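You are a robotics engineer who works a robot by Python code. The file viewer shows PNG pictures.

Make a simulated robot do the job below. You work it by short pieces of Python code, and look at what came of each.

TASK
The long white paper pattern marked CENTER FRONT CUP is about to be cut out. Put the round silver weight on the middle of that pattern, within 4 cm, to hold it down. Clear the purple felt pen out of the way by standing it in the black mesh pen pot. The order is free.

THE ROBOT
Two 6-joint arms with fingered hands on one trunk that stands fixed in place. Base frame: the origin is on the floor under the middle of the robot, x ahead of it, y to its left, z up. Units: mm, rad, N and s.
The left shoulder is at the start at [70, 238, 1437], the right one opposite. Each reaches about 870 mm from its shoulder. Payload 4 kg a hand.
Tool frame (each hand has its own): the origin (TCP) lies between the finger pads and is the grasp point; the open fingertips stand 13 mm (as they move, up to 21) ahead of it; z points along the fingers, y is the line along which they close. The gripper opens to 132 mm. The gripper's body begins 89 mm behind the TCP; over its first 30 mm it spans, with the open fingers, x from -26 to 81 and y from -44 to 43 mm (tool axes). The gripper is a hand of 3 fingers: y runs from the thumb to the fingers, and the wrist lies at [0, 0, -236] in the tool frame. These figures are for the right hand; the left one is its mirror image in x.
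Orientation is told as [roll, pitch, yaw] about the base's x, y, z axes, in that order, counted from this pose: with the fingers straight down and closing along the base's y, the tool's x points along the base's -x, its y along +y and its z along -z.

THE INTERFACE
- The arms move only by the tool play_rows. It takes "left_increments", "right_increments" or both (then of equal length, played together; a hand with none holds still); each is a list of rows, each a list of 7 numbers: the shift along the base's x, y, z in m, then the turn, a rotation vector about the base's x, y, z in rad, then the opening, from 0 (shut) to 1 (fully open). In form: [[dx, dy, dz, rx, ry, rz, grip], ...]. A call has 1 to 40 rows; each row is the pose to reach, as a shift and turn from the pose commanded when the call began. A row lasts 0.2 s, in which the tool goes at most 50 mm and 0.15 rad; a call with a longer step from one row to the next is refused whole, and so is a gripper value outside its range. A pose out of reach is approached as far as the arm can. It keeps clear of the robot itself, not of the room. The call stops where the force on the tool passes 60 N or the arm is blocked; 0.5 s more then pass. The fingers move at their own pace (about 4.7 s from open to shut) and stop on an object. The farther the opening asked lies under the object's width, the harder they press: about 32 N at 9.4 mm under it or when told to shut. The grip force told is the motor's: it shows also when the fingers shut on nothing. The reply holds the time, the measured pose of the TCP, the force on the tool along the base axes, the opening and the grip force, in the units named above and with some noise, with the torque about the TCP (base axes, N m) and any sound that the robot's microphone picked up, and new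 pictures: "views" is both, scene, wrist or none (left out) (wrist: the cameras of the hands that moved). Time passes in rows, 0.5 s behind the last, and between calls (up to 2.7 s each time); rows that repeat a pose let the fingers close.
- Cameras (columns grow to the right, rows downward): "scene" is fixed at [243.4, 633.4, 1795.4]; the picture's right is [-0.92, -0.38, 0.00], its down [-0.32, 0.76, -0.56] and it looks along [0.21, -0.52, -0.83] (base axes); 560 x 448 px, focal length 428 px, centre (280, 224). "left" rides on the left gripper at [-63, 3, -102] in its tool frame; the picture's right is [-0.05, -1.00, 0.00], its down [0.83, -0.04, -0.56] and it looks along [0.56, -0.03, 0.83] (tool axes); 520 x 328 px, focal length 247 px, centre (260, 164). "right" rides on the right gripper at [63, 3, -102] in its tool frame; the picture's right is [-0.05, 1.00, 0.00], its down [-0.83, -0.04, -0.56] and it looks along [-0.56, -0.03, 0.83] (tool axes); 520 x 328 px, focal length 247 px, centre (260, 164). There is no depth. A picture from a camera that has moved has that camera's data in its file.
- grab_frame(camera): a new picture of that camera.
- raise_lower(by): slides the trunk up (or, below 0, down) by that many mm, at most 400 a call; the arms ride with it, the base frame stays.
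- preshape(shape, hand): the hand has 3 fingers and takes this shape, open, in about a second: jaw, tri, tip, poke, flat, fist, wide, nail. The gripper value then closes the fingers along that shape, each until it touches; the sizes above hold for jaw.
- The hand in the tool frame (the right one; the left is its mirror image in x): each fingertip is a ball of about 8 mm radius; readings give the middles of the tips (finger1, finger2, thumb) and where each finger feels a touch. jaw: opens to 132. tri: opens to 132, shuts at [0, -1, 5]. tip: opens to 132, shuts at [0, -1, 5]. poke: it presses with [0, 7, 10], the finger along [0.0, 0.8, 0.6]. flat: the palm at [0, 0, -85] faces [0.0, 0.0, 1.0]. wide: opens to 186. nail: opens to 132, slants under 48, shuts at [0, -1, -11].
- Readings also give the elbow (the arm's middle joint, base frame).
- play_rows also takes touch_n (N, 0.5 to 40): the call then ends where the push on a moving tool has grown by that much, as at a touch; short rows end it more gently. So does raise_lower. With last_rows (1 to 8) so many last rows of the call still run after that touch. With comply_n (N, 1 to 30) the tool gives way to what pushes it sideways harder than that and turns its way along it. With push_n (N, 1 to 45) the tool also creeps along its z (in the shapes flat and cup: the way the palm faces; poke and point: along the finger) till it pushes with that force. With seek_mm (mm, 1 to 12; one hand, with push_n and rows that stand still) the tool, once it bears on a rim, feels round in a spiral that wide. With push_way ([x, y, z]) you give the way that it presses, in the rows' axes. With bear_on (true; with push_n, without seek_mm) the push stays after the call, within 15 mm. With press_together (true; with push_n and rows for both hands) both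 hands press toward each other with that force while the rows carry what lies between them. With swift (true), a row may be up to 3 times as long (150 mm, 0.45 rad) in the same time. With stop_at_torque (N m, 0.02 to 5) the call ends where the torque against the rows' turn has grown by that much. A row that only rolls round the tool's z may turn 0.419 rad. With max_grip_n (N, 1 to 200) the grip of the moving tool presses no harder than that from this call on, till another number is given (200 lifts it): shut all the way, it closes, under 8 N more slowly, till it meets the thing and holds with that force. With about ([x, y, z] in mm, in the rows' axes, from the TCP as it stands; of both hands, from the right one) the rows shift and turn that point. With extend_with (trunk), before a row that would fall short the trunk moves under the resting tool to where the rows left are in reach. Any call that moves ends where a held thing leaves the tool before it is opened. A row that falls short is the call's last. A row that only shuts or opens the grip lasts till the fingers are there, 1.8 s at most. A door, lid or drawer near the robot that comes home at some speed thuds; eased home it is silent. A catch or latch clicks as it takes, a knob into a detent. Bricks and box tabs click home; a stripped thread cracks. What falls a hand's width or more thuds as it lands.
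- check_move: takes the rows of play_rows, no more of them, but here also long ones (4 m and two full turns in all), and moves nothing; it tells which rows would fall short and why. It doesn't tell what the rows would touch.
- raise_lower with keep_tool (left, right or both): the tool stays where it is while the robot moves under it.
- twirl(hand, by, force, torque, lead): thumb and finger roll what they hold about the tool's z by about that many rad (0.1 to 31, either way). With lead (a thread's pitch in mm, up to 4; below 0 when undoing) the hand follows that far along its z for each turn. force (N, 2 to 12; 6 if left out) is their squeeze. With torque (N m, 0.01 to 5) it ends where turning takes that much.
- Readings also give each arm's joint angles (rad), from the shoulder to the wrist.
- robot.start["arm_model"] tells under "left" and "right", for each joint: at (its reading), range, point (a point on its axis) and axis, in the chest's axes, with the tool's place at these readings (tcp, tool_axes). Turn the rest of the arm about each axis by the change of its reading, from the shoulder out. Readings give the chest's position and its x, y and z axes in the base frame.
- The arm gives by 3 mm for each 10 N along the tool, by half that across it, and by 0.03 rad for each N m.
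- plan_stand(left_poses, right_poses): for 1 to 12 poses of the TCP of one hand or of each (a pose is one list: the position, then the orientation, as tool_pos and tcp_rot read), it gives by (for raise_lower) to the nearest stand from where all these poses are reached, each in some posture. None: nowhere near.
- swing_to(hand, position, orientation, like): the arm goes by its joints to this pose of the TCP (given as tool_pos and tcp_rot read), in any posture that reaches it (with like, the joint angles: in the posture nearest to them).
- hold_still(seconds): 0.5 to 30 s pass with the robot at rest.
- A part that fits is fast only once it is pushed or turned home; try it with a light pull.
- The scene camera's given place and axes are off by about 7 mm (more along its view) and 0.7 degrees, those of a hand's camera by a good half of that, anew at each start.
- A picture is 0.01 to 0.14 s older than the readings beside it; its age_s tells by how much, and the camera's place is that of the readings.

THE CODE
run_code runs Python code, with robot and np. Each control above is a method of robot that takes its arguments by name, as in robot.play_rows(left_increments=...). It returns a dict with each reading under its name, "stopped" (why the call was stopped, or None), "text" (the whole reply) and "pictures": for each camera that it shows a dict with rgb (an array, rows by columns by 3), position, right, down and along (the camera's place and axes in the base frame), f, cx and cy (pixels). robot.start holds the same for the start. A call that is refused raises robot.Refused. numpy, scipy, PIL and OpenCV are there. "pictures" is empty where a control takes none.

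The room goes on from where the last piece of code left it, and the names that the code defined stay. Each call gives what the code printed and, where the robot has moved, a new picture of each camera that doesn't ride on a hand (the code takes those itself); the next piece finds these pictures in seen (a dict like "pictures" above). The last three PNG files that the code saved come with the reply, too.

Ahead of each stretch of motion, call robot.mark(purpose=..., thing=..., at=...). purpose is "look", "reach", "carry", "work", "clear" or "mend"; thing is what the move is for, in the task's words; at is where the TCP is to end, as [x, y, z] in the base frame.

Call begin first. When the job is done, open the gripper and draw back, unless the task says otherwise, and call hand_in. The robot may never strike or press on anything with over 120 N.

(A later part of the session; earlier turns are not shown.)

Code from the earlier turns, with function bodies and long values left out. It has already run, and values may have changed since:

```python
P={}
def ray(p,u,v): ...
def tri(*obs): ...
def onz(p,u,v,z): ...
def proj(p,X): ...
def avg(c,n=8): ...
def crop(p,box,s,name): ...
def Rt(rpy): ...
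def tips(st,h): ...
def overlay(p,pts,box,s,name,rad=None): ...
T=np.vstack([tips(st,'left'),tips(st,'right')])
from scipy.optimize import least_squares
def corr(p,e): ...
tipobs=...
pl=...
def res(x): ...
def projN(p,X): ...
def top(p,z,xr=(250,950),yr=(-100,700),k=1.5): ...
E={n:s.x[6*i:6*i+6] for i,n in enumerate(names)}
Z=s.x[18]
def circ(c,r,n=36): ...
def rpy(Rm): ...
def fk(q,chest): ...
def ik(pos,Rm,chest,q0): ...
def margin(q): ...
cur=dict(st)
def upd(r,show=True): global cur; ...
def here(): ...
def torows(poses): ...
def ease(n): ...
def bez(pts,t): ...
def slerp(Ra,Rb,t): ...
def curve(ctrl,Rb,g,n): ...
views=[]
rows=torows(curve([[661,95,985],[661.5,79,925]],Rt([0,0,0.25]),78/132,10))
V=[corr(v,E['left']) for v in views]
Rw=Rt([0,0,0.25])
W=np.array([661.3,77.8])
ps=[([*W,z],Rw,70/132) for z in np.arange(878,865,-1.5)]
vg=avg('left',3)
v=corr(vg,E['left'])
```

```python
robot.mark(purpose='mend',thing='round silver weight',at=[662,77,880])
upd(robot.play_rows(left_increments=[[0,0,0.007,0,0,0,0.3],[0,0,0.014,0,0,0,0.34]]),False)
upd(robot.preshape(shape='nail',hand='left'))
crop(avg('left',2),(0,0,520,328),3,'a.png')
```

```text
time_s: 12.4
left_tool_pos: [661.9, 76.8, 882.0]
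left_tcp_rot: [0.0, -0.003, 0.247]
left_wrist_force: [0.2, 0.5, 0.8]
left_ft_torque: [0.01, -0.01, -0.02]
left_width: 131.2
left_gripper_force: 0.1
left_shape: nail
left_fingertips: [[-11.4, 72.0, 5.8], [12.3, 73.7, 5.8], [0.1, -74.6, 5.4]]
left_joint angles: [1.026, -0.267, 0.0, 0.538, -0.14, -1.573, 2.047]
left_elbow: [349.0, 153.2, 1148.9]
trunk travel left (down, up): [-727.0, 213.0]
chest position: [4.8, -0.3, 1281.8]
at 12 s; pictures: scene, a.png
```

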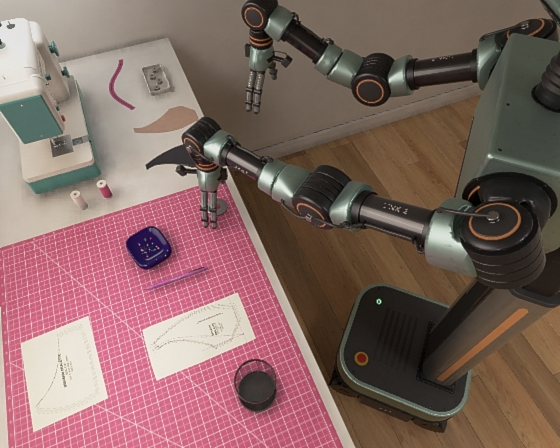

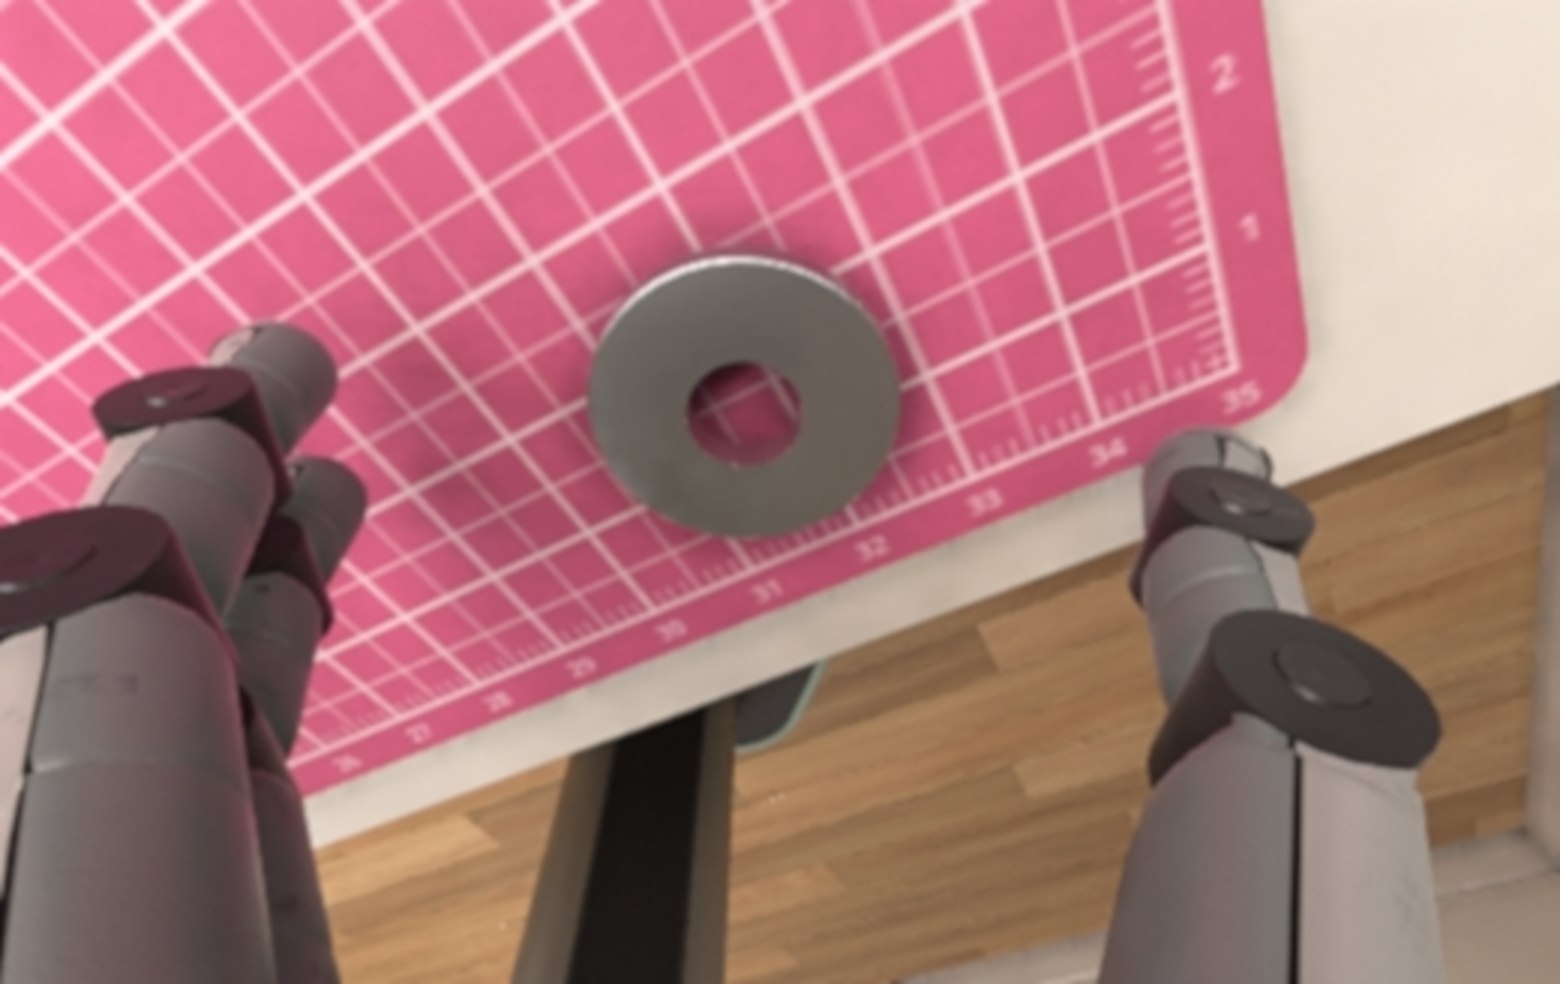

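```python
upd(robot.play_rows(left_increments=[[0,0,0,0,0,0,60/132]]*2))
vg=avg('left',4);v=corr(vg,E['left'])
overlay(v,list(tips(cur,'left')),(60,60,440,260),4,'a.png')
sg=avg('scene',4);crop(sg,(180,170,245,235),12,'b.png')
```

```text
time_s: 14.5
left_tool_pos: [661.9, 76.8, 882.0]
left_tcp_rot: [0.0, -0.003, 0.247]
left_wrist_force: [-0.1, 0.1, 0.5]
left_mean force: [-0.14, 0.0, -0.12]
left_ft_torque: [0.03, -0.01, -0.02]
left_width: 60.5
left_gripper_force: 0.1
left_shape: nail
left_fingertips: [[-11.6, 36.2, -3.1], [11.4, 35.1, -3.6], [0.1, -37.1, -3.5]]
left_joint angles: [1.026, -0.267, 0.0, 0.538, -0.14, -1.573, 2.047]
left_elbow: [349.0, 153.2, 1148.9]
left joints allow a turn about the tool's z of: [5.061, -0.873]
trunk travel left (down, up): [-727.0, 213.0]
chest position: [4.7, -0.3, 1281.8]
at 15 s; pictures: scene, a.png, b.png
```

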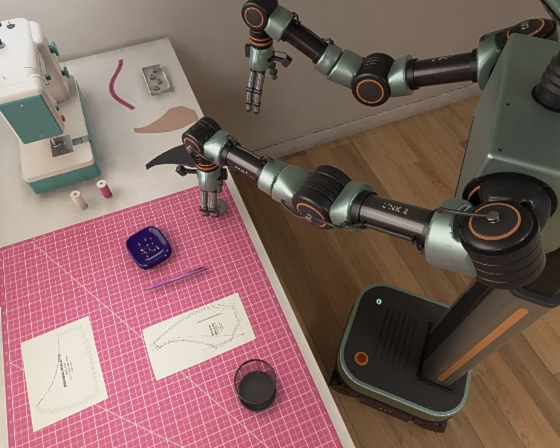

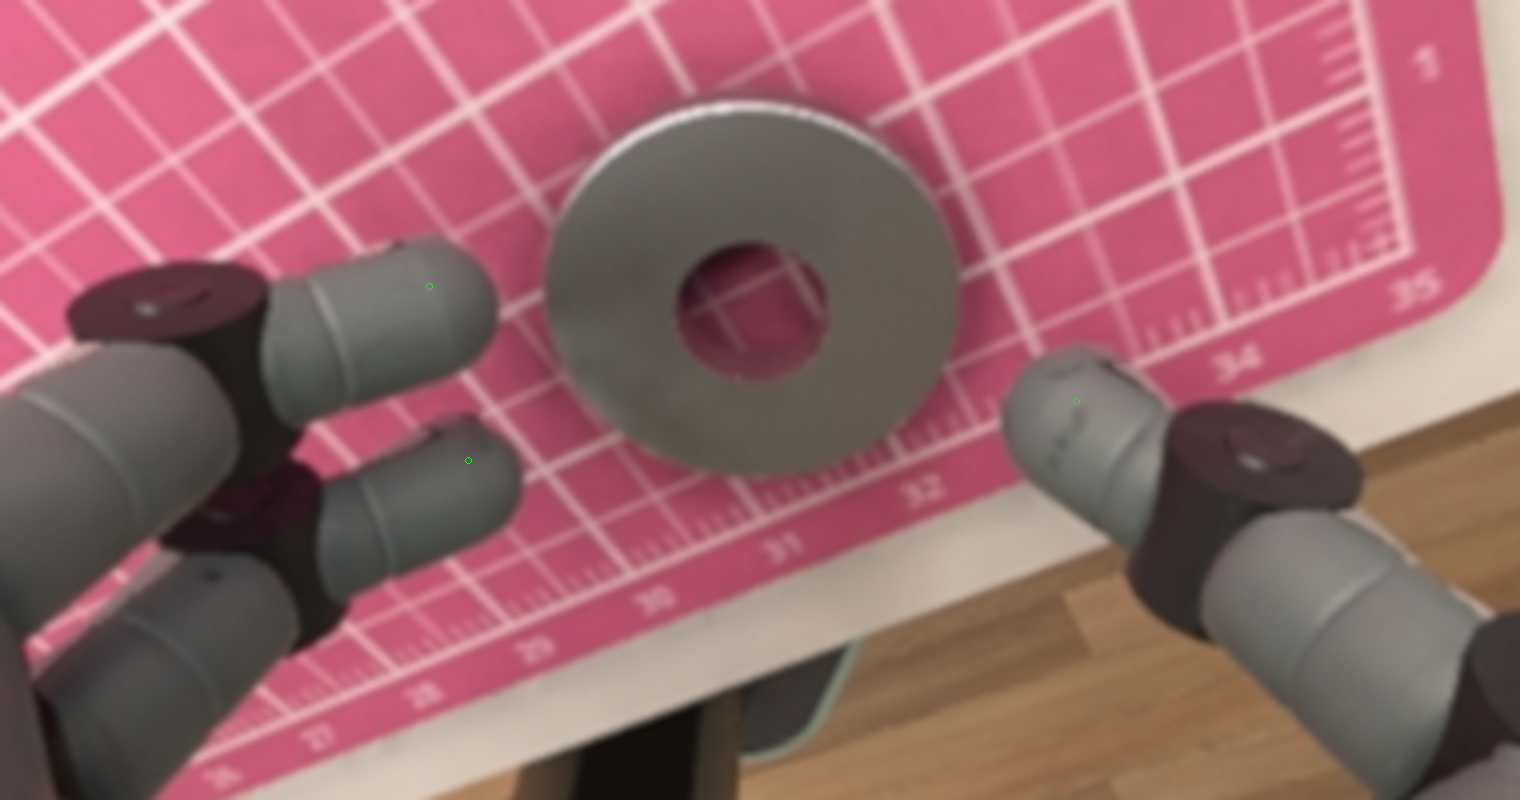

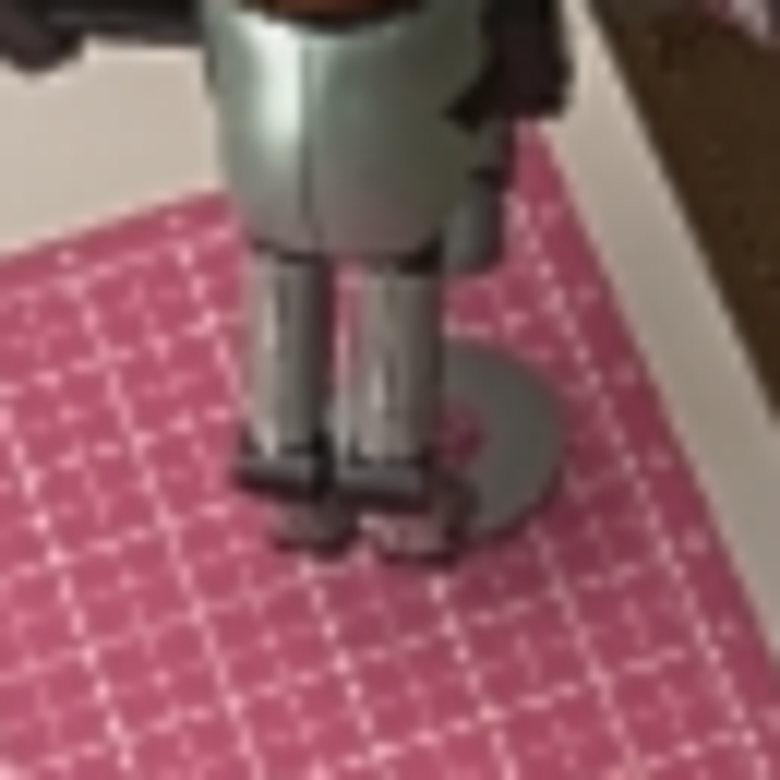

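```python
Z=853.3
pts=[onz(v,60+a/4,60+b/4,Z+6) for a,b in [(545,292),(960,280),(750,101),(765,480),(600,160),(900,160),(610,420),(905,420)]]
pts=np.array(pts)[:,:2]
o=least_squares(lambda x:np.linalg.norm(pts-x[:2],axis=1)-x[2],[661,78,28]);print(o.x,o.fun)
W=o.x[:2]+np.array([-.25,.97])*0.5
ps=[([*W,z],Rw,68/132) for z in [879,873,867,865]]
upd(robot.play_rows(left_increments=torows(ps)),False)
ps=[([*W,z],Rw,68/132) for z in np.arange(864,853,-1.)]
upd(robot.play_rows(left_increments=torows(ps),touch_n=3))
vg=avg('left',4);v=corr(vg,E['left'])
overlay(v,list(tips(cur,'left')),(60,60,440,260),4,'a.png')
```

```text
[658.1087  77.1903  29.0017] [-0.0019 -0.2136  0.197   0.5712  0.0568 -0.0143 -0.4496 -0.1455]
time_s: 17.3
left_tool_pos: [658.3, 77.5, 864.7]
left_tcp_rot: [0.006, -0.001, 0.249]
left_wrist_force: [0.2, -0.9, 2.7]
left_ft_torque: [0.09, 0.05, -0.03]
left_width: 67.6
left_gripper_force: 0.0
left_shape: nail
left_fingertips: [[-12.4, 41.5, 2.0], [11.8, 40.8, 2.4], [-0.5, -43.6, 0.8]]
left_touch: [-, [12.0, 41.8, 12.0], -]
left_joint angles: [1.03, -0.265, 0.0, 0.478, -0.141, -1.522, 2.054]
left_elbow: [349.4, 155.9, 1146.8]
left joints allow a turn about the tool's z of: [5.061, -0.873]
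trunk travel left (down, up): [-727.0, 213.0]
chest position: [4.2, -0.4, 1281.8]
stopped in row 4 (left hand): the force on the tool changed by as much as was asked; the commanded pose now lies on the row's line, as far along as the tool got
at 17 s; pictures: scene, a.png
```

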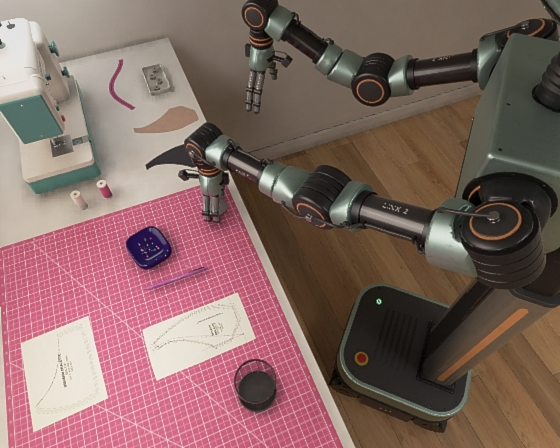

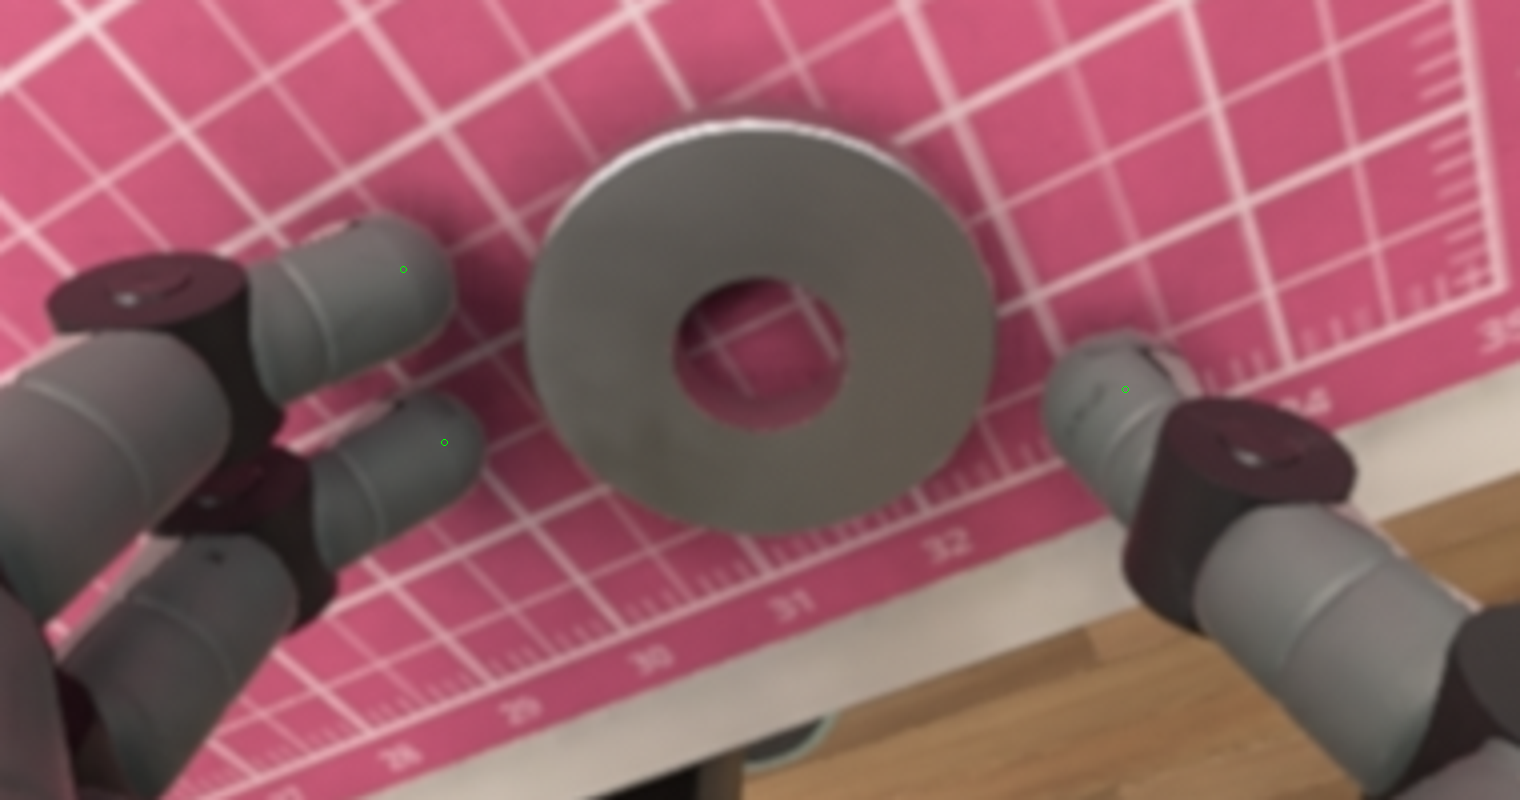

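```python
from scipy.ndimage import map_coordinates
LV=[P['left'],views[0],views[1],vg]
allv=[('left',x) for x in LV]+[('scene',P['scene'])]
V1=corr(views[1],E['left'])
G0=onz(V1,1150/3,290/3,857.3);G1=onz(V1,608/3,535/3,857.3);print(G0,np.linalg.norm(G1-G0)/6,np.degrees(np.arctan2(*(G1-G0)[1::-1])))
def gpt(g,i,j):
    a=np.array([np.cos(g[3]),np.sin(g[3]),0]);b=np.array([np.sin(g[3]),-np.cos(g[3]),0]);return g[:3]+g[4]*(i*a+j*b),a,b
def detect(p,g,ni,nj):
    out=[];G=p['rgb'][...,1].astype(float);Rr=p['rgb'][...,0].astype(float);t=np.arange(-8,8.01,.25)
    for i in range(1,ni):
        for j in range(1,nj):
            X,a,b=gpt(g,i,j);XX=X+t[:,None,None]*a+t[None,:,None]*b
            if (X-p['position'])@p['along']<30: continue
            uv=projN(p,XX)-.5
            if uv.min()<2 or uv[...,0].max()>G.shape[1]-3 or uv[...,1].max()>G.shape[0]-3: continue
            if min(np.linalg.norm(uv[0,0]-uv[-1,0]),np.linalg.norm(uv[0,0]-uv[0,-1]))<5: continue
            gg=map_coordinates(G,[uv[...,1],uv[...,0]],order=1);rr=map_coordinates(Rr,[uv[...,1],uv[...,0]],order=1)
            if rr.min()<165 or (rr-gg).min()<25 or np.median(rr-gg)<75: continue
            d=[]
            for pr in (gg.mean(1),gg.mean(0)):
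                k=np.argmax(np.where(abs(t)<5.5,pr,0));w=np.clip(pr-(pr[k]+pr.min())/2,0,None)*(abs(t-t[k])<3)
                if pr[k]-pr.min()>22 and abs(t[k])<5: d.append((w@t)/w.sum())
            if len(d)==2: out.append((i,j,*proj(p,X+d[0]*a+d[1]*b)))
    return np.array(out).reshape(-1,4)
g=np.r_[G0,np.arctan2(*(G1-G0)[1::-1]),25.3]
x=np.r_[E['left'],E['scene'],g,np.zeros(6*len(LV))]
def cams(x):
    return [corr(corr(v_,x[17+6*k:23+6*k]),x[:6]) if n=='left' else corr(v_,x[6:12]) for k,(n,v_) in enumerate(allv)]
def res2(x,zs):
    r=list(x[:6]/[4,4,5,.007,.007,.007])+list(x[6:12]/[7,7,12,.012,.012,.012])+[(x[14]-853.2)/zs]
    r+=list(x[17:]/np.tile([.6,.6,.5,.002,.002,.002],len(LV)))
    for c,o in zip(cams(x),obs):
        if len(o):
            X=np.array([gpt(x[12:17],i,j)[0] for i,j in o[:,:2]]);r+=list(((projN(c,X)-o[:,2:])/.4).ravel())
    return np.array(r)
for ni,nj,zs in [(8,6,50),(14,9,50),(24,18,50),(24,18,.5)]:
    obs=[detect(c,x[12:17],ni,nj) for c in cams(x)]
    s2=least_squares(res2,x,args=(zs,),x_scale='jac',loss='soft_l1');x=s2.x
    print([len(o) for o in obs],round(s2.cost,1),x[:17])
print(x[17:].reshape(-1,6))
```

```text
[691.9  -6.  857.3] 25.37564996430851 134.2282967345977
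[20, 20, 15, 5, 11] 4.4 [  1.4036   1.3849   1.8399  -0.0016   0.0099   0.0048  -0.0937   3.0522  -8.5198  -0.0119  -0.0028   0.0011 690.8256  -4.6159 858.4847   2.3561
  25.3885]
[67, 67, 18, 5, 58] 7.4 [  1.2117   1.7168   2.601   -0.0017   0.01     0.0058   1.2427   2.8382 -12.3994  -0.0126  -0.0027   0.0024 689.9701  -4.8321 857.9281   2.3553
  25.4149]
[123, 94, 18, 5, 212] 17.1 [  1.317    1.2989   2.4334  -0.0017   0.01     0.0055   0.5003   2.0432 -12.7261  -0.0132  -0.0023   0.002  690.4522  -4.7547 857.8259   2.3556
  25.4163]
[124, 94, 18, 5, 212] 19.0 [  1.475   -0.5829   6.5919  -0.0016   0.0101   0.0053   1.4845   4.4508  -9.2036  -0.0133  -0.0025   0.0017 689.8081  -5.1277 853.2385   2.3559
  25.4235]
[[ 0.4734  0.0607  0.0672 -0.0005  0.0001  0.0012]
 [-0.9927 -0.1725  0.0689  0.0004  0.0001 -0.0003]
 [ 0.169  -0.1742 -0.0578  0.0003  0.0004 -0.0013]
 [ 0.0098  0.2887 -0.038  -0.0003 -0.0001  0.0007]]
at 17 s; pictures: none, as the robot has not moved
```

```python
E['left']=x[:6].copy();E['scene']=x[6:12].copy();GM=x[12:17].copy();CC=cams(x);S=CC[4]
print('hole top',tri((CC[0],1087/3,153/3),(CC[1],1260/3,238/3),(CC[2],765/3,323/3),(CC[3],60+761/4,60+355/4),(S,217,206)))
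v=CC[3]
for h in [5,6]:
    pts=np.array([onz(v,60+a/4,60+b/4,Z+h) for a,b in [(526,330),(997,320),(755,119),(775,536),(590,184),(926,184),(600,470),(935,470)]])[:,:2]
    o=least_squares(lambda x:np.linalg.norm(pts-x[:2],axis=1)-x[2],[661,78,28]);print(o.x,o.fun)
overlay(v,list(tips(cur,'left')),(60,60,440,260),4,'a.png',8)
```

```text
hole top (array([659. ,  79.2, 861.6]), [0.7, 0.3, 0.1, 0.7, 0.8])
[657.0382  79.1415  28.289 ] [ 0.1198 -0.1391  0.25    0.4447  0.0105 -0.1688 -0.4893 -0.0278]
[657.582   79.2854  28.0151] [ 0.1437 -0.1135  0.2478  0.4582  0.0015 -0.1803 -0.5082 -0.0491]
at 17 s; pictures: a.png
```

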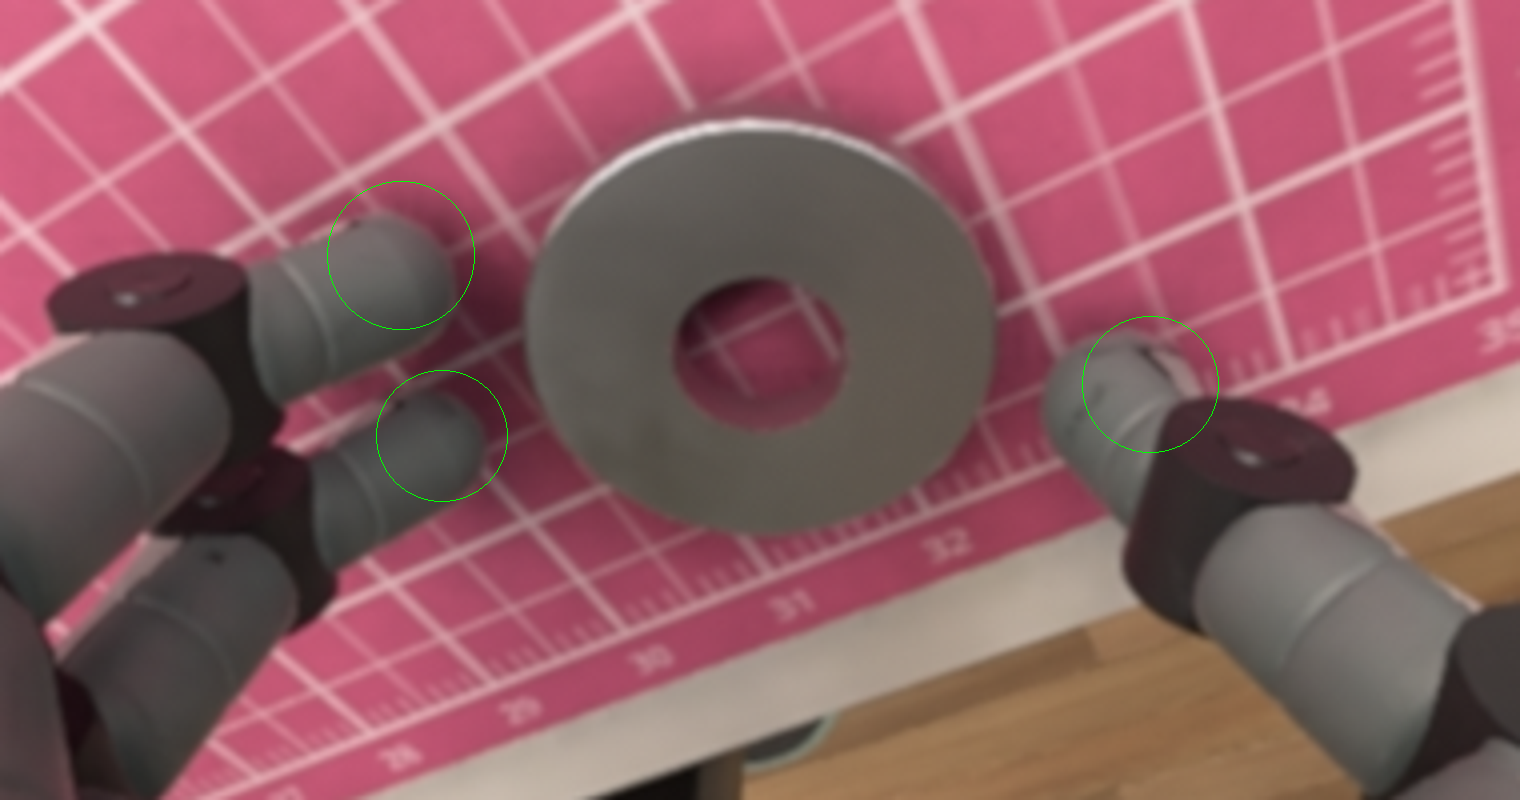

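```python
tobs=[(0,T[i],(u,v_)) for i,u,v_ in tipobs['left']]+[(3,t_,(60+a/4,60+b/4)) for t_,(a,b) in zip(tips(cur,'left'),[(383,287),(423,455),(1115,408)])]+[(4,T[i],(u,v_)) for i,u,v_ in tipobs['scene']]
def res3(x,zs):
    c=cams(x);return np.r_[res2(x,zs),np.ravel([(proj(c[k],X)-uv)/(1.5 if k<4 else .8) for k,X,uv in tobs])]
for zs in [.5,50]:
    s2=least_squares(res3,x,args=(zs,),x_scale='jac');print(round(s2.cost,1),s2.x[:17],s2.fun[-24:].round(1))
    CC=cams(s2.x)
    print('hole top',tri((CC[0],1087/3,153/3),(CC[1],1260/3,238/3),(CC[2],765/3,323/3),(CC[3],60+761/4,60+355/4),(CC[4],217,206)))
overlay(CC[3],list(tips(cur,'left')),(60,60,440,260),4,'a.png',8)
```

```text
28.9 [  3.3655  -3.2472   4.5917  -0.0015   0.01     0.0059  -0.9079   2.4171  -7.9561  -0.0134  -0.0028   0.0028 693.4048  -6.6509 853.1985   2.3552
  25.4376] [-0.7 -0.6 -0.7  0.1  0.1  1.4  0.3 -0.9  0.7  0.3  1.5 -0.4  0.2  0.3  0.6  0.5 -0.3  0.6  0.5  0.5  0.3  0.7  0.4  0.7]
hole top (array([662.6,  77.7, 861.5]), [0.7, 0.3, 0.1, 0.7, 0.8])
28.9 [  3.3652  -3.2476   4.5932  -0.0015   0.01     0.0059  -0.9066   2.418   -7.9596  -0.0134  -0.0028   0.0028 693.4042  -6.6515 853.1959   2.3552
  25.4377] [-0.7 -0.6 -0.7  0.1  0.1  1.4  0.3 -0.9  0.7  0.3  1.5 -0.4  0.2  0.3  0.6  0.5 -0.3  0.6  0.5  0.5  0.3  0.7  0.4  0.7]
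hole top (array([662.6,  77.7, 861.5]), [0.7, 0.3, 0.1, 0.7, 0.8])
at 17 s; pictures: a.png
```

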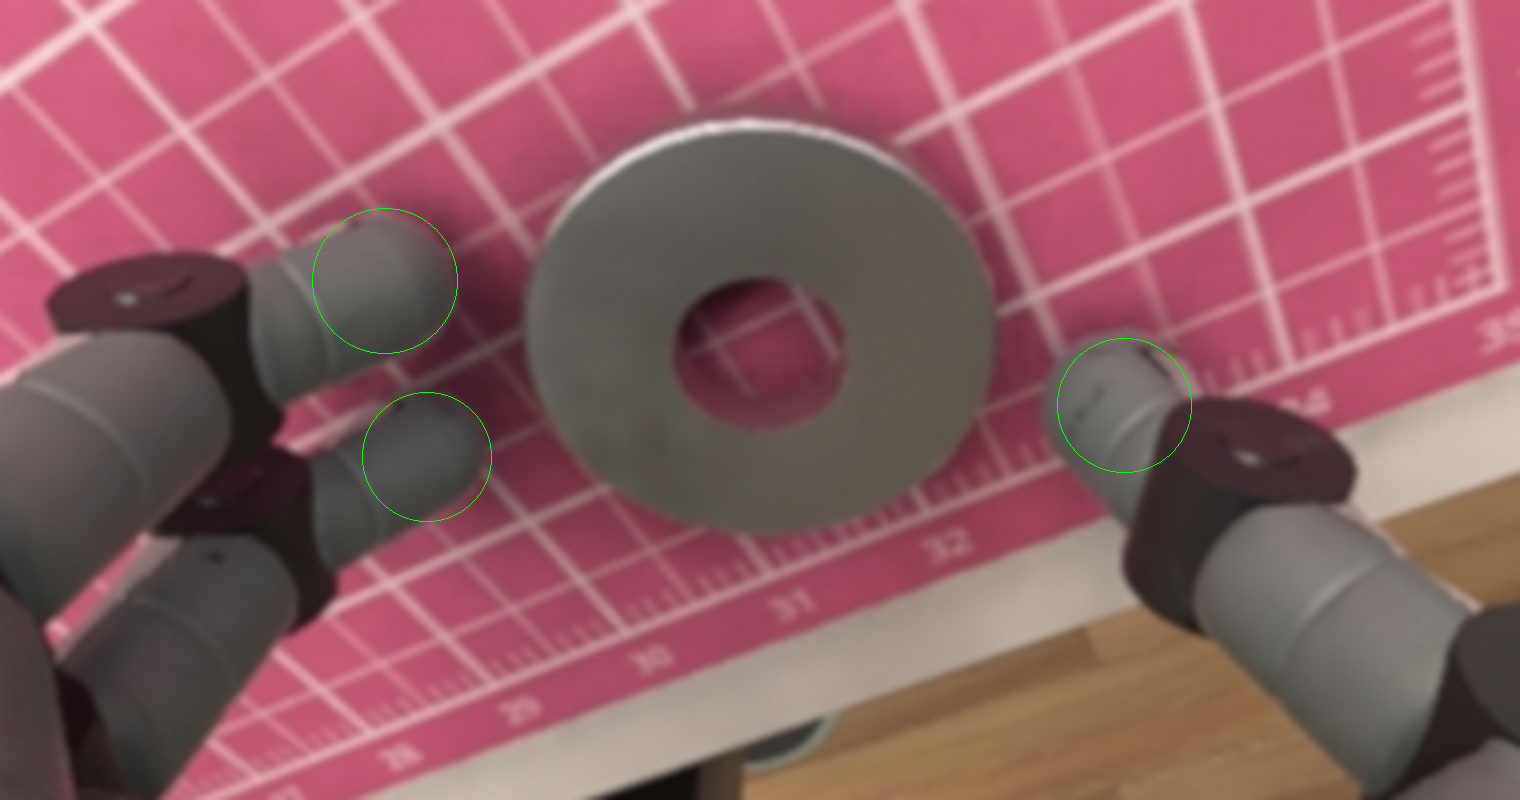

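```python
x=s2.x;E['left']=x[:6].copy();E['scene']=x[6:12].copy();GM=x[12:17].copy();S=CC[4];Z=853.2
W=np.array([662.7,77.0])
robot.mark(purpose='reach',thing='round silver weight',at=[663,77,858])
ps=[([*W,z],Rw,61/132) for z in [865.5,863,860]]
upd(robot.play_rows(left_increments=torows(ps)),False)
upd(robot.play_rows(left_increments=[[0,0,0,0,0,0,61/132]]*4,push_n=6))
def look(name='a.png',box=(60,60,440,260),s=4,extra=[]):
    global vg,v
    vg=avg('left',4);v=corr(vg,E['left']);overlay(v,list(tips(cur,'left'))+list(extra),box,s,name)
look()
```

```text
time_s: 19.6
left_tool_pos: [664.5, 77.1, 860.9]
left_tcp_rot: [-0.002, 0.002, 0.247]
left_wrist_force: [-0.5, 0.7, 4.7]
left_mean force: [-1.16, 1.29, 4.76]
left_ft_torque: [0.16, 0.06, 0.0]
left_width: 62.9
left_gripper_force: 8.0
left_shape: nail
left_fingertips: [[-11.8, 31.4, -0.9], [10.8, 34.1, -0.8], [0.3, -31.9, -3.0]]
left_touch: [[-7.9, 26.8, -0.1], [10.0, 32.0, 6.6], [2.0, -25.0, 0.1]]
left_joint angles: [1.138, -0.255, 0.0, 0.26, -0.106, -1.41, 2.068]
left_elbow: [365.0, 155.4, 1178.7]
left joints allow a turn about the tool's z of: [5.061, -0.873]
trunk travel left (down, up): [-727.0, 213.0]
chest position: [3.9, -0.4, 1280.5]
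at 20 s; pictures: scene, a.png
```

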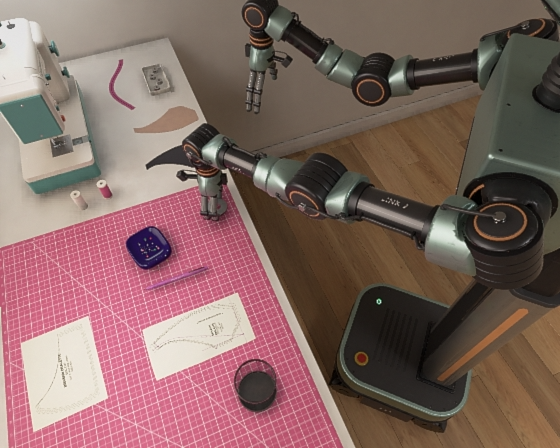

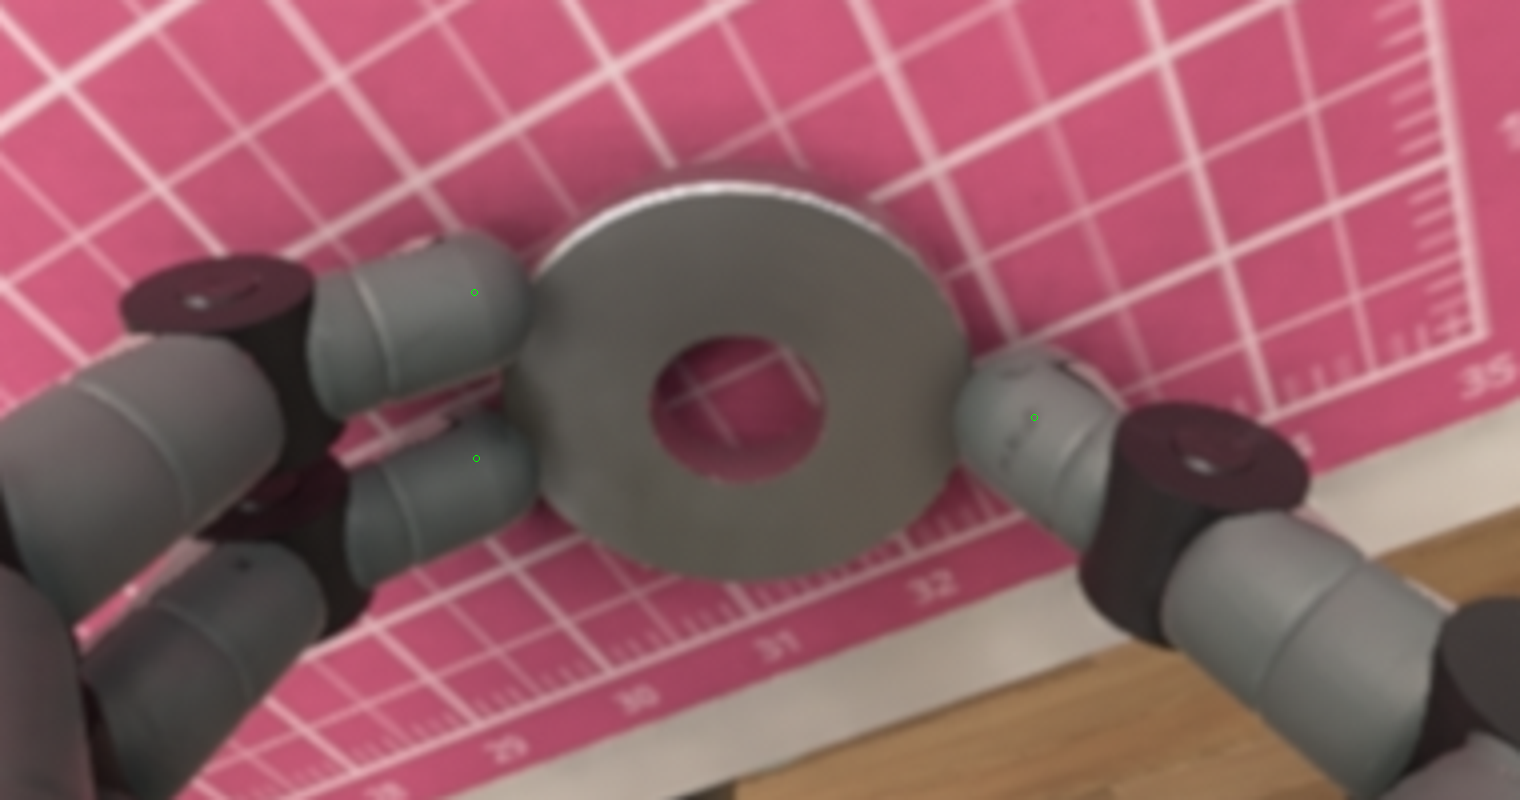

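```python
cn=np.array([onz(S,*o['scene'],Z) for o in pl[:4]]);cn2=np.array([onz(CC[0],*o['left'],Z) for o in pl[:4]]);print(cn,cn2)
PC=(cn.mean(0)+cn2.mean(0))/2;print(PC)
robot.mark(purpose='carry',thing='round silver weight',at=[float(PC[0]),float(PC[1]),861])
gw=61/132
upd(robot.play_rows(left_increments=[[0,0,z/1000,0,0,0,gw] for z in [2,6,12,19,25]]))
look()
```

```text
[[663.4 449.2 853.2]
 [503.2 283.1 853.2]
 [416.6 368.  853.2]
 [574.4 532.4 853.2]] [[663.5 448.8 853.2]
 [502.6 282.9 853.2]
 [415.6 367.3 853.2]
 [574.7 533.1 853.2]]
[539.25 408.1  853.2 ]
time_s: 20.6
left_tool_pos: [662.5, 75.2, 873.5]
left_tcp_rot: [-0.004, 0.001, 0.248]
left_wrist_force: [0.7, 0.4, 1.0]
left_ft_torque: [0.0, 0.02, 0.0]
left_width: 60.0
left_gripper_force: 0.0
left_shape: nail
left_fingertips: [[-12.2, 38.4, -1.7], [12.4, 38.2, -2.4], [0.0, -38.7, -2.6]]
left_joint angles: [1.052, -0.262, 0.0, 0.466, -0.124, -1.527, 2.051]
left_elbow: [353.9, 155.0, 1154.9]
left joints allow a turn about the tool's z of: [5.061, -0.873]
trunk travel left (down, up): [-727.0, 213.0]
chest position: [4.8, 0.9, 1281.7]
stopped in row 4 (left hand): the held thing left the tool; the commanded pose is now the measured one
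at 21 s; pictures: scene, a.png
```

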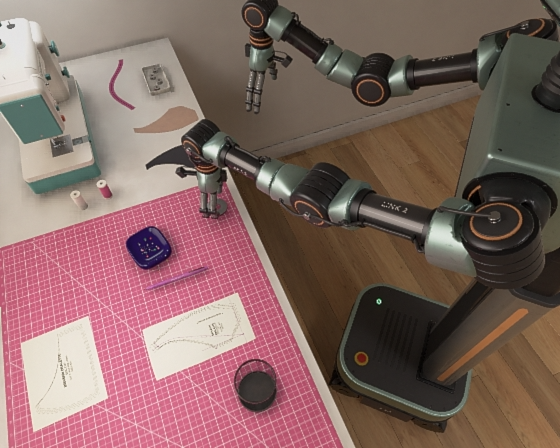

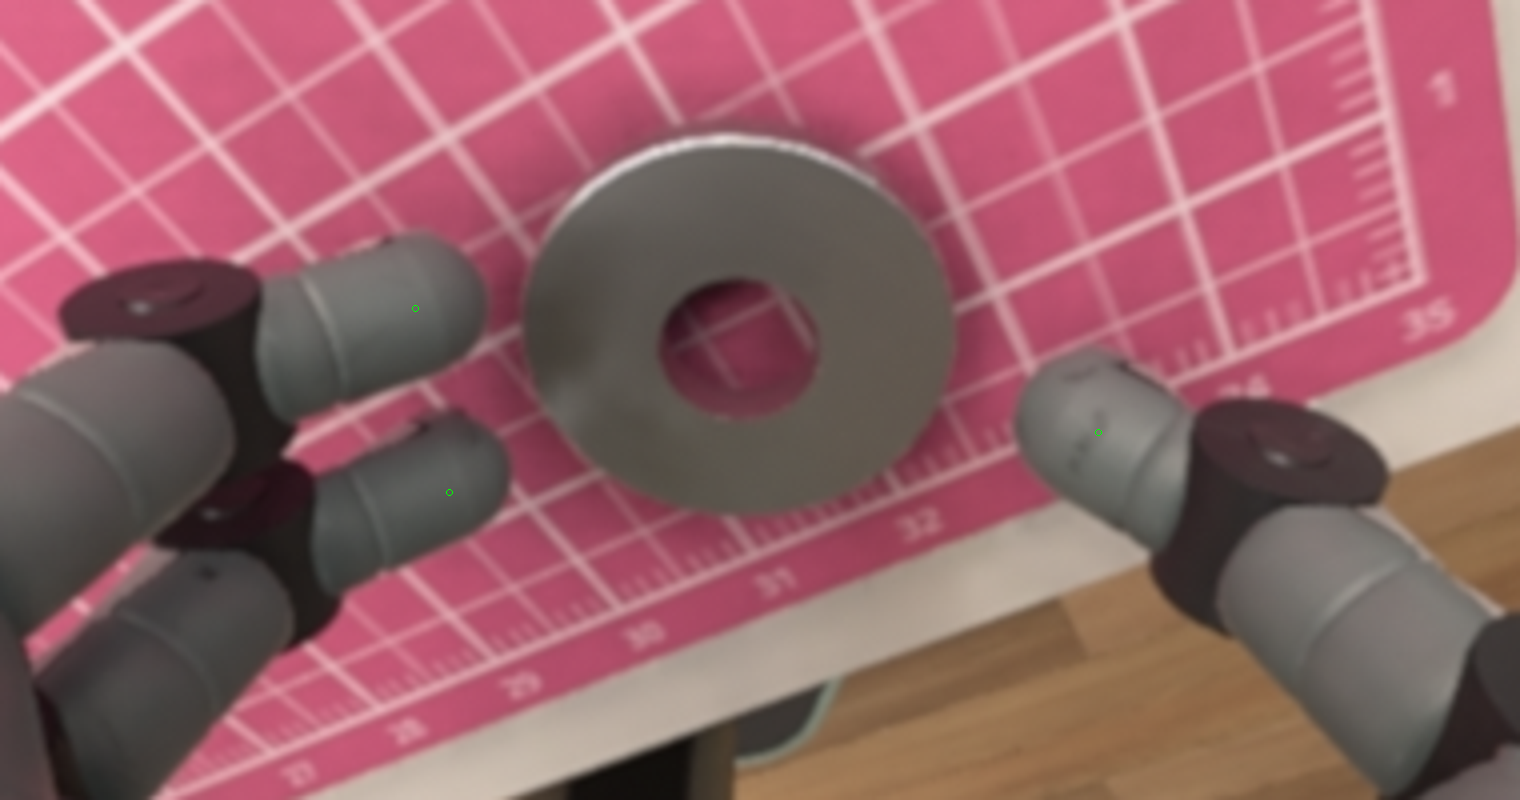

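```python
wc=onz(v,60+739/4,60+348/4,Z+8.2);print(wc)
robot.mark(purpose='mend',thing='round silver weight',at=[float(wc[0]),float(wc[1]),860])
Rw=Rt([0.015,0,0.25]);W=wc[:2]-1.2*Rw[:2,1]
upd(robot.play_rows(left_increments=torows([([*W,z],Rw,gw) for z in [870,865,861.5]])),False)
upd(robot.play_rows(left_increments=[[0,0,0,0,0,0,gw]]*3,push_n=4))
upd(robot.play_rows(left_increments=[[0,0,0,0,0,0,0]]*3,push_n=4,max_grip_n=7))
look()
```

```text
[662.5  79.2 861.4]
time_s: 22.5
left_tool_pos: [665.3, 79.7, 861.6]
left_tcp_rot: [0.009, -0.004, 0.247]
left_wrist_force: [1.6, -0.2, 3.4]
left_mean force: [0.22, 0.09, 1.25]
left_ft_torque: [-0.11, 0.0, 0.05]
left_width: 59.8
left_gripper_force: 0.2
left_shape: nail
left_fingertips: [[-11.6, 39.4, -1.9], [12.4, 38.2, -2.4], [0.0, -39.0, -4.0]]
left_touch: [-, -, [1.6, -39.3, 7.4]]
left_joint angles: [1.117, -0.257, 0.0, 0.3, -0.126, -1.428, 2.068]
left_elbow: [363.7, 156.2, 1171.5]
left joints allow a turn about the tool's z of: [5.061, -0.873]
trunk travel left (down, up): [-727.0, 213.0]
chest position: [4.5, 0.9, 1281.7]
time_s: 25.7
left_tool_pos: [663.1, 79.8, 857.1]
left_tcp_rot: [0.013, -0.005, 0.247]
left_wrist_force: [0.0, -1.2, 2.0]
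left_mean force: [0.4, -1.48, 2.8]
left_ft_torque: [0.02, 0.04, 0.01]
left_width: 35.3
left_gripper_force: 5.9
left_shape: nail
left_fingertips: [[-12.3, 6.2, -11.6], [10.9, 25.9, -11.5], [0.0, -32.0, -10.5]]
left_touch: [[-10.8, 6.0, -4.4], [13.2, 21.8, -4.3], [3.9, -26.4, -2.5]]
left_joint angles: [1.127, -0.257, 0.0, 0.265, -0.126, -1.407, 2.072]
left_elbow: [363.1, 156.7, 1175.4]
left joints allow a turn about the tool's z of: [0.175, 0.0]
trunk travel left (down, up): [-727.0, 213.0]
chest position: [4.5, 0.6, 1281.7]
at 26 s; pictures: scene, a.png
```

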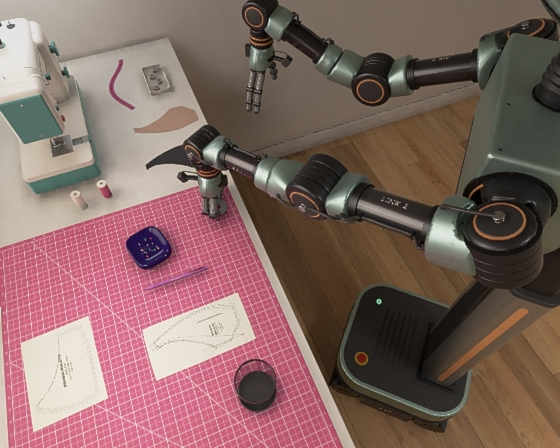

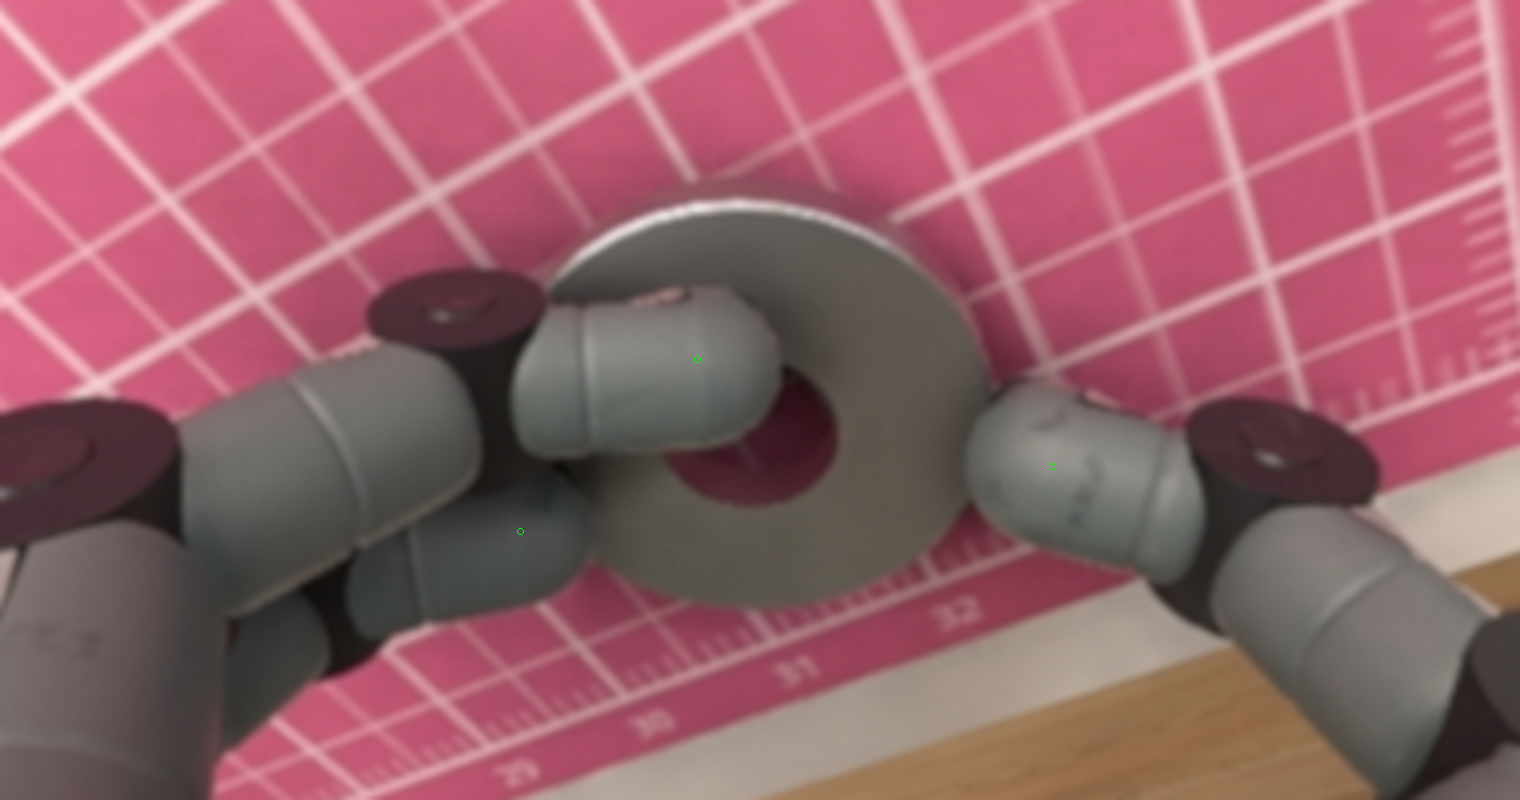

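```python
gw=55.5/132
robot.mark(purpose='mend',thing='round silver weight',at=[663,79,855])
upd(robot.play_rows(left_increments=[[0,0,.008,0,0,0,35/132],[0,0,.02,0,0,0,gw],[0,0,.032,0,0,0,gw],[0,0,.04,0,0,0,gw]]),False)
upd(robot.raise_lower(by=-30))
look()
```

```text
time_s: 28.0
left_tool_pos: [662.6, 80.4, 864.9]
left_tcp_rot: [0.013, -0.003, 0.247]
left_wrist_force: [0.2, 1.8, -0.3]
left_ft_torque: [0.0, 0.03, 0.0]
left_width: 53.7
left_gripper_force: 0.1
left_shape: nail
left_fingertips: [[-12.0, 34.3, -6.0], [12.1, 35.0, -6.6], [0.0, -36.6, -7.9]]
left_joint angles: [1.031, -0.269, 0.0, 0.567, -0.152, -1.613, 2.044]
left_elbow: [352.5, 155.4, 1122.3]
trunk travel left (down, up): [-697.0, 243.0]
chest position: [3.7, -0.6, 1252.4]
at 28 s; pictures: scene, a.png
```

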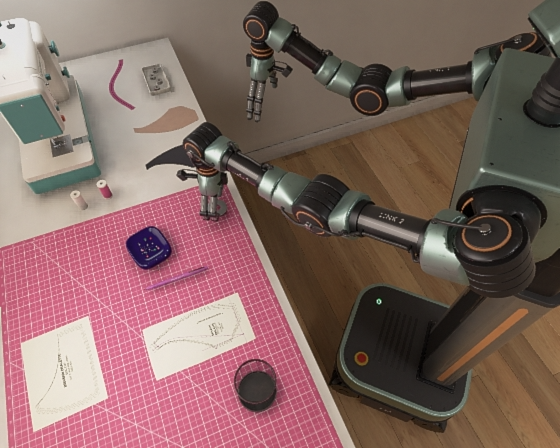

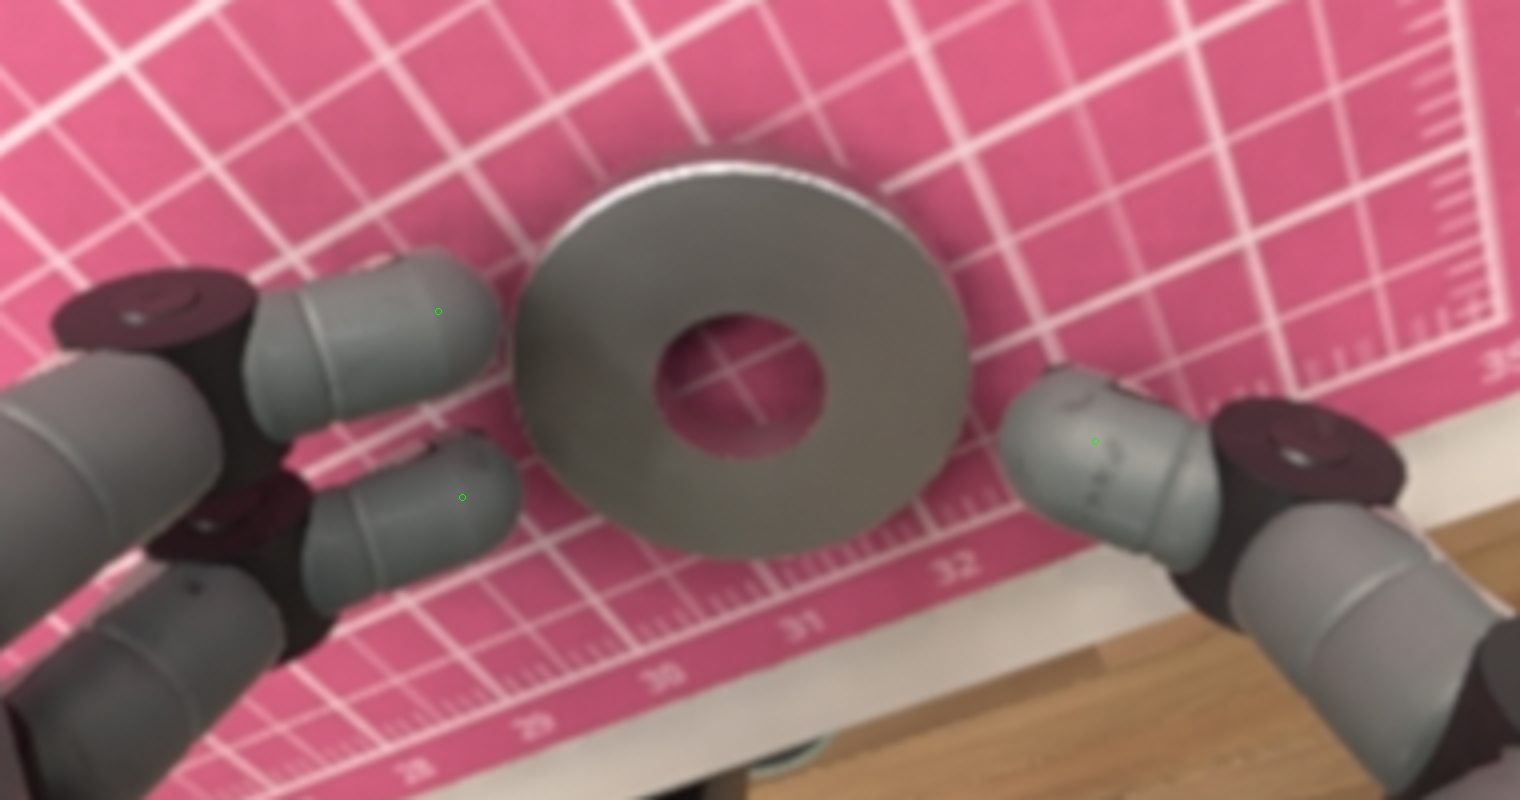

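```python
wc=onz(v,60+741/4,60+386/4,Z+8.2);p0,r0=here();print(wc,r0.T@(wc-p0))
W=wc[:2]-0.5*Rw[:2,1]
upd(robot.play_rows(left_increments=torows([([*W,z],r0,gw) for z in [862,859,856.5]])),False)
upd(robot.play_rows(left_increments=[[0,0,0,0,0,0,gw]]*5,push_n=7))
look()
```

```text
[660.2  83.1 861.4] [1.6775 3.1591 3.5363]
time_s: 30.3
left_tool_pos: [660.7, 82.3, 855.8]
left_tcp_rot: [0.009, -0.008, 0.246]
left_wrist_force: [-1.6, -0.1, 7.6]
left_mean force: [-1.2, -0.01, 6.15]
left_ft_torque: [-0.18, -0.03, -0.04]
left_width: 54.8
left_gripper_force: 0.0
left_shape: nail
left_fingertips: [[-12.0, 34.3, -6.0], [12.1, 35.0, -6.6], [0.3, -35.6, -7.3]]
left_touch: [[-8.4, 33.3, 2.7], [15.1, 32.2, 3.5], [3.1, -31.6, 2.1]]
left_joint angles: [1.018, -0.264, 0.0, 0.564, -0.148, -1.592, 2.039]
left_elbow: [347.6, 153.0, 1116.6]
left joints allow a turn about the tool's z of: [5.061, -0.873]
trunk travel left (down, up): [-697.0, 243.0]
chest position: [3.2, 0.3, 1252.3]
at 30 s; pictures: scene, a.png
```

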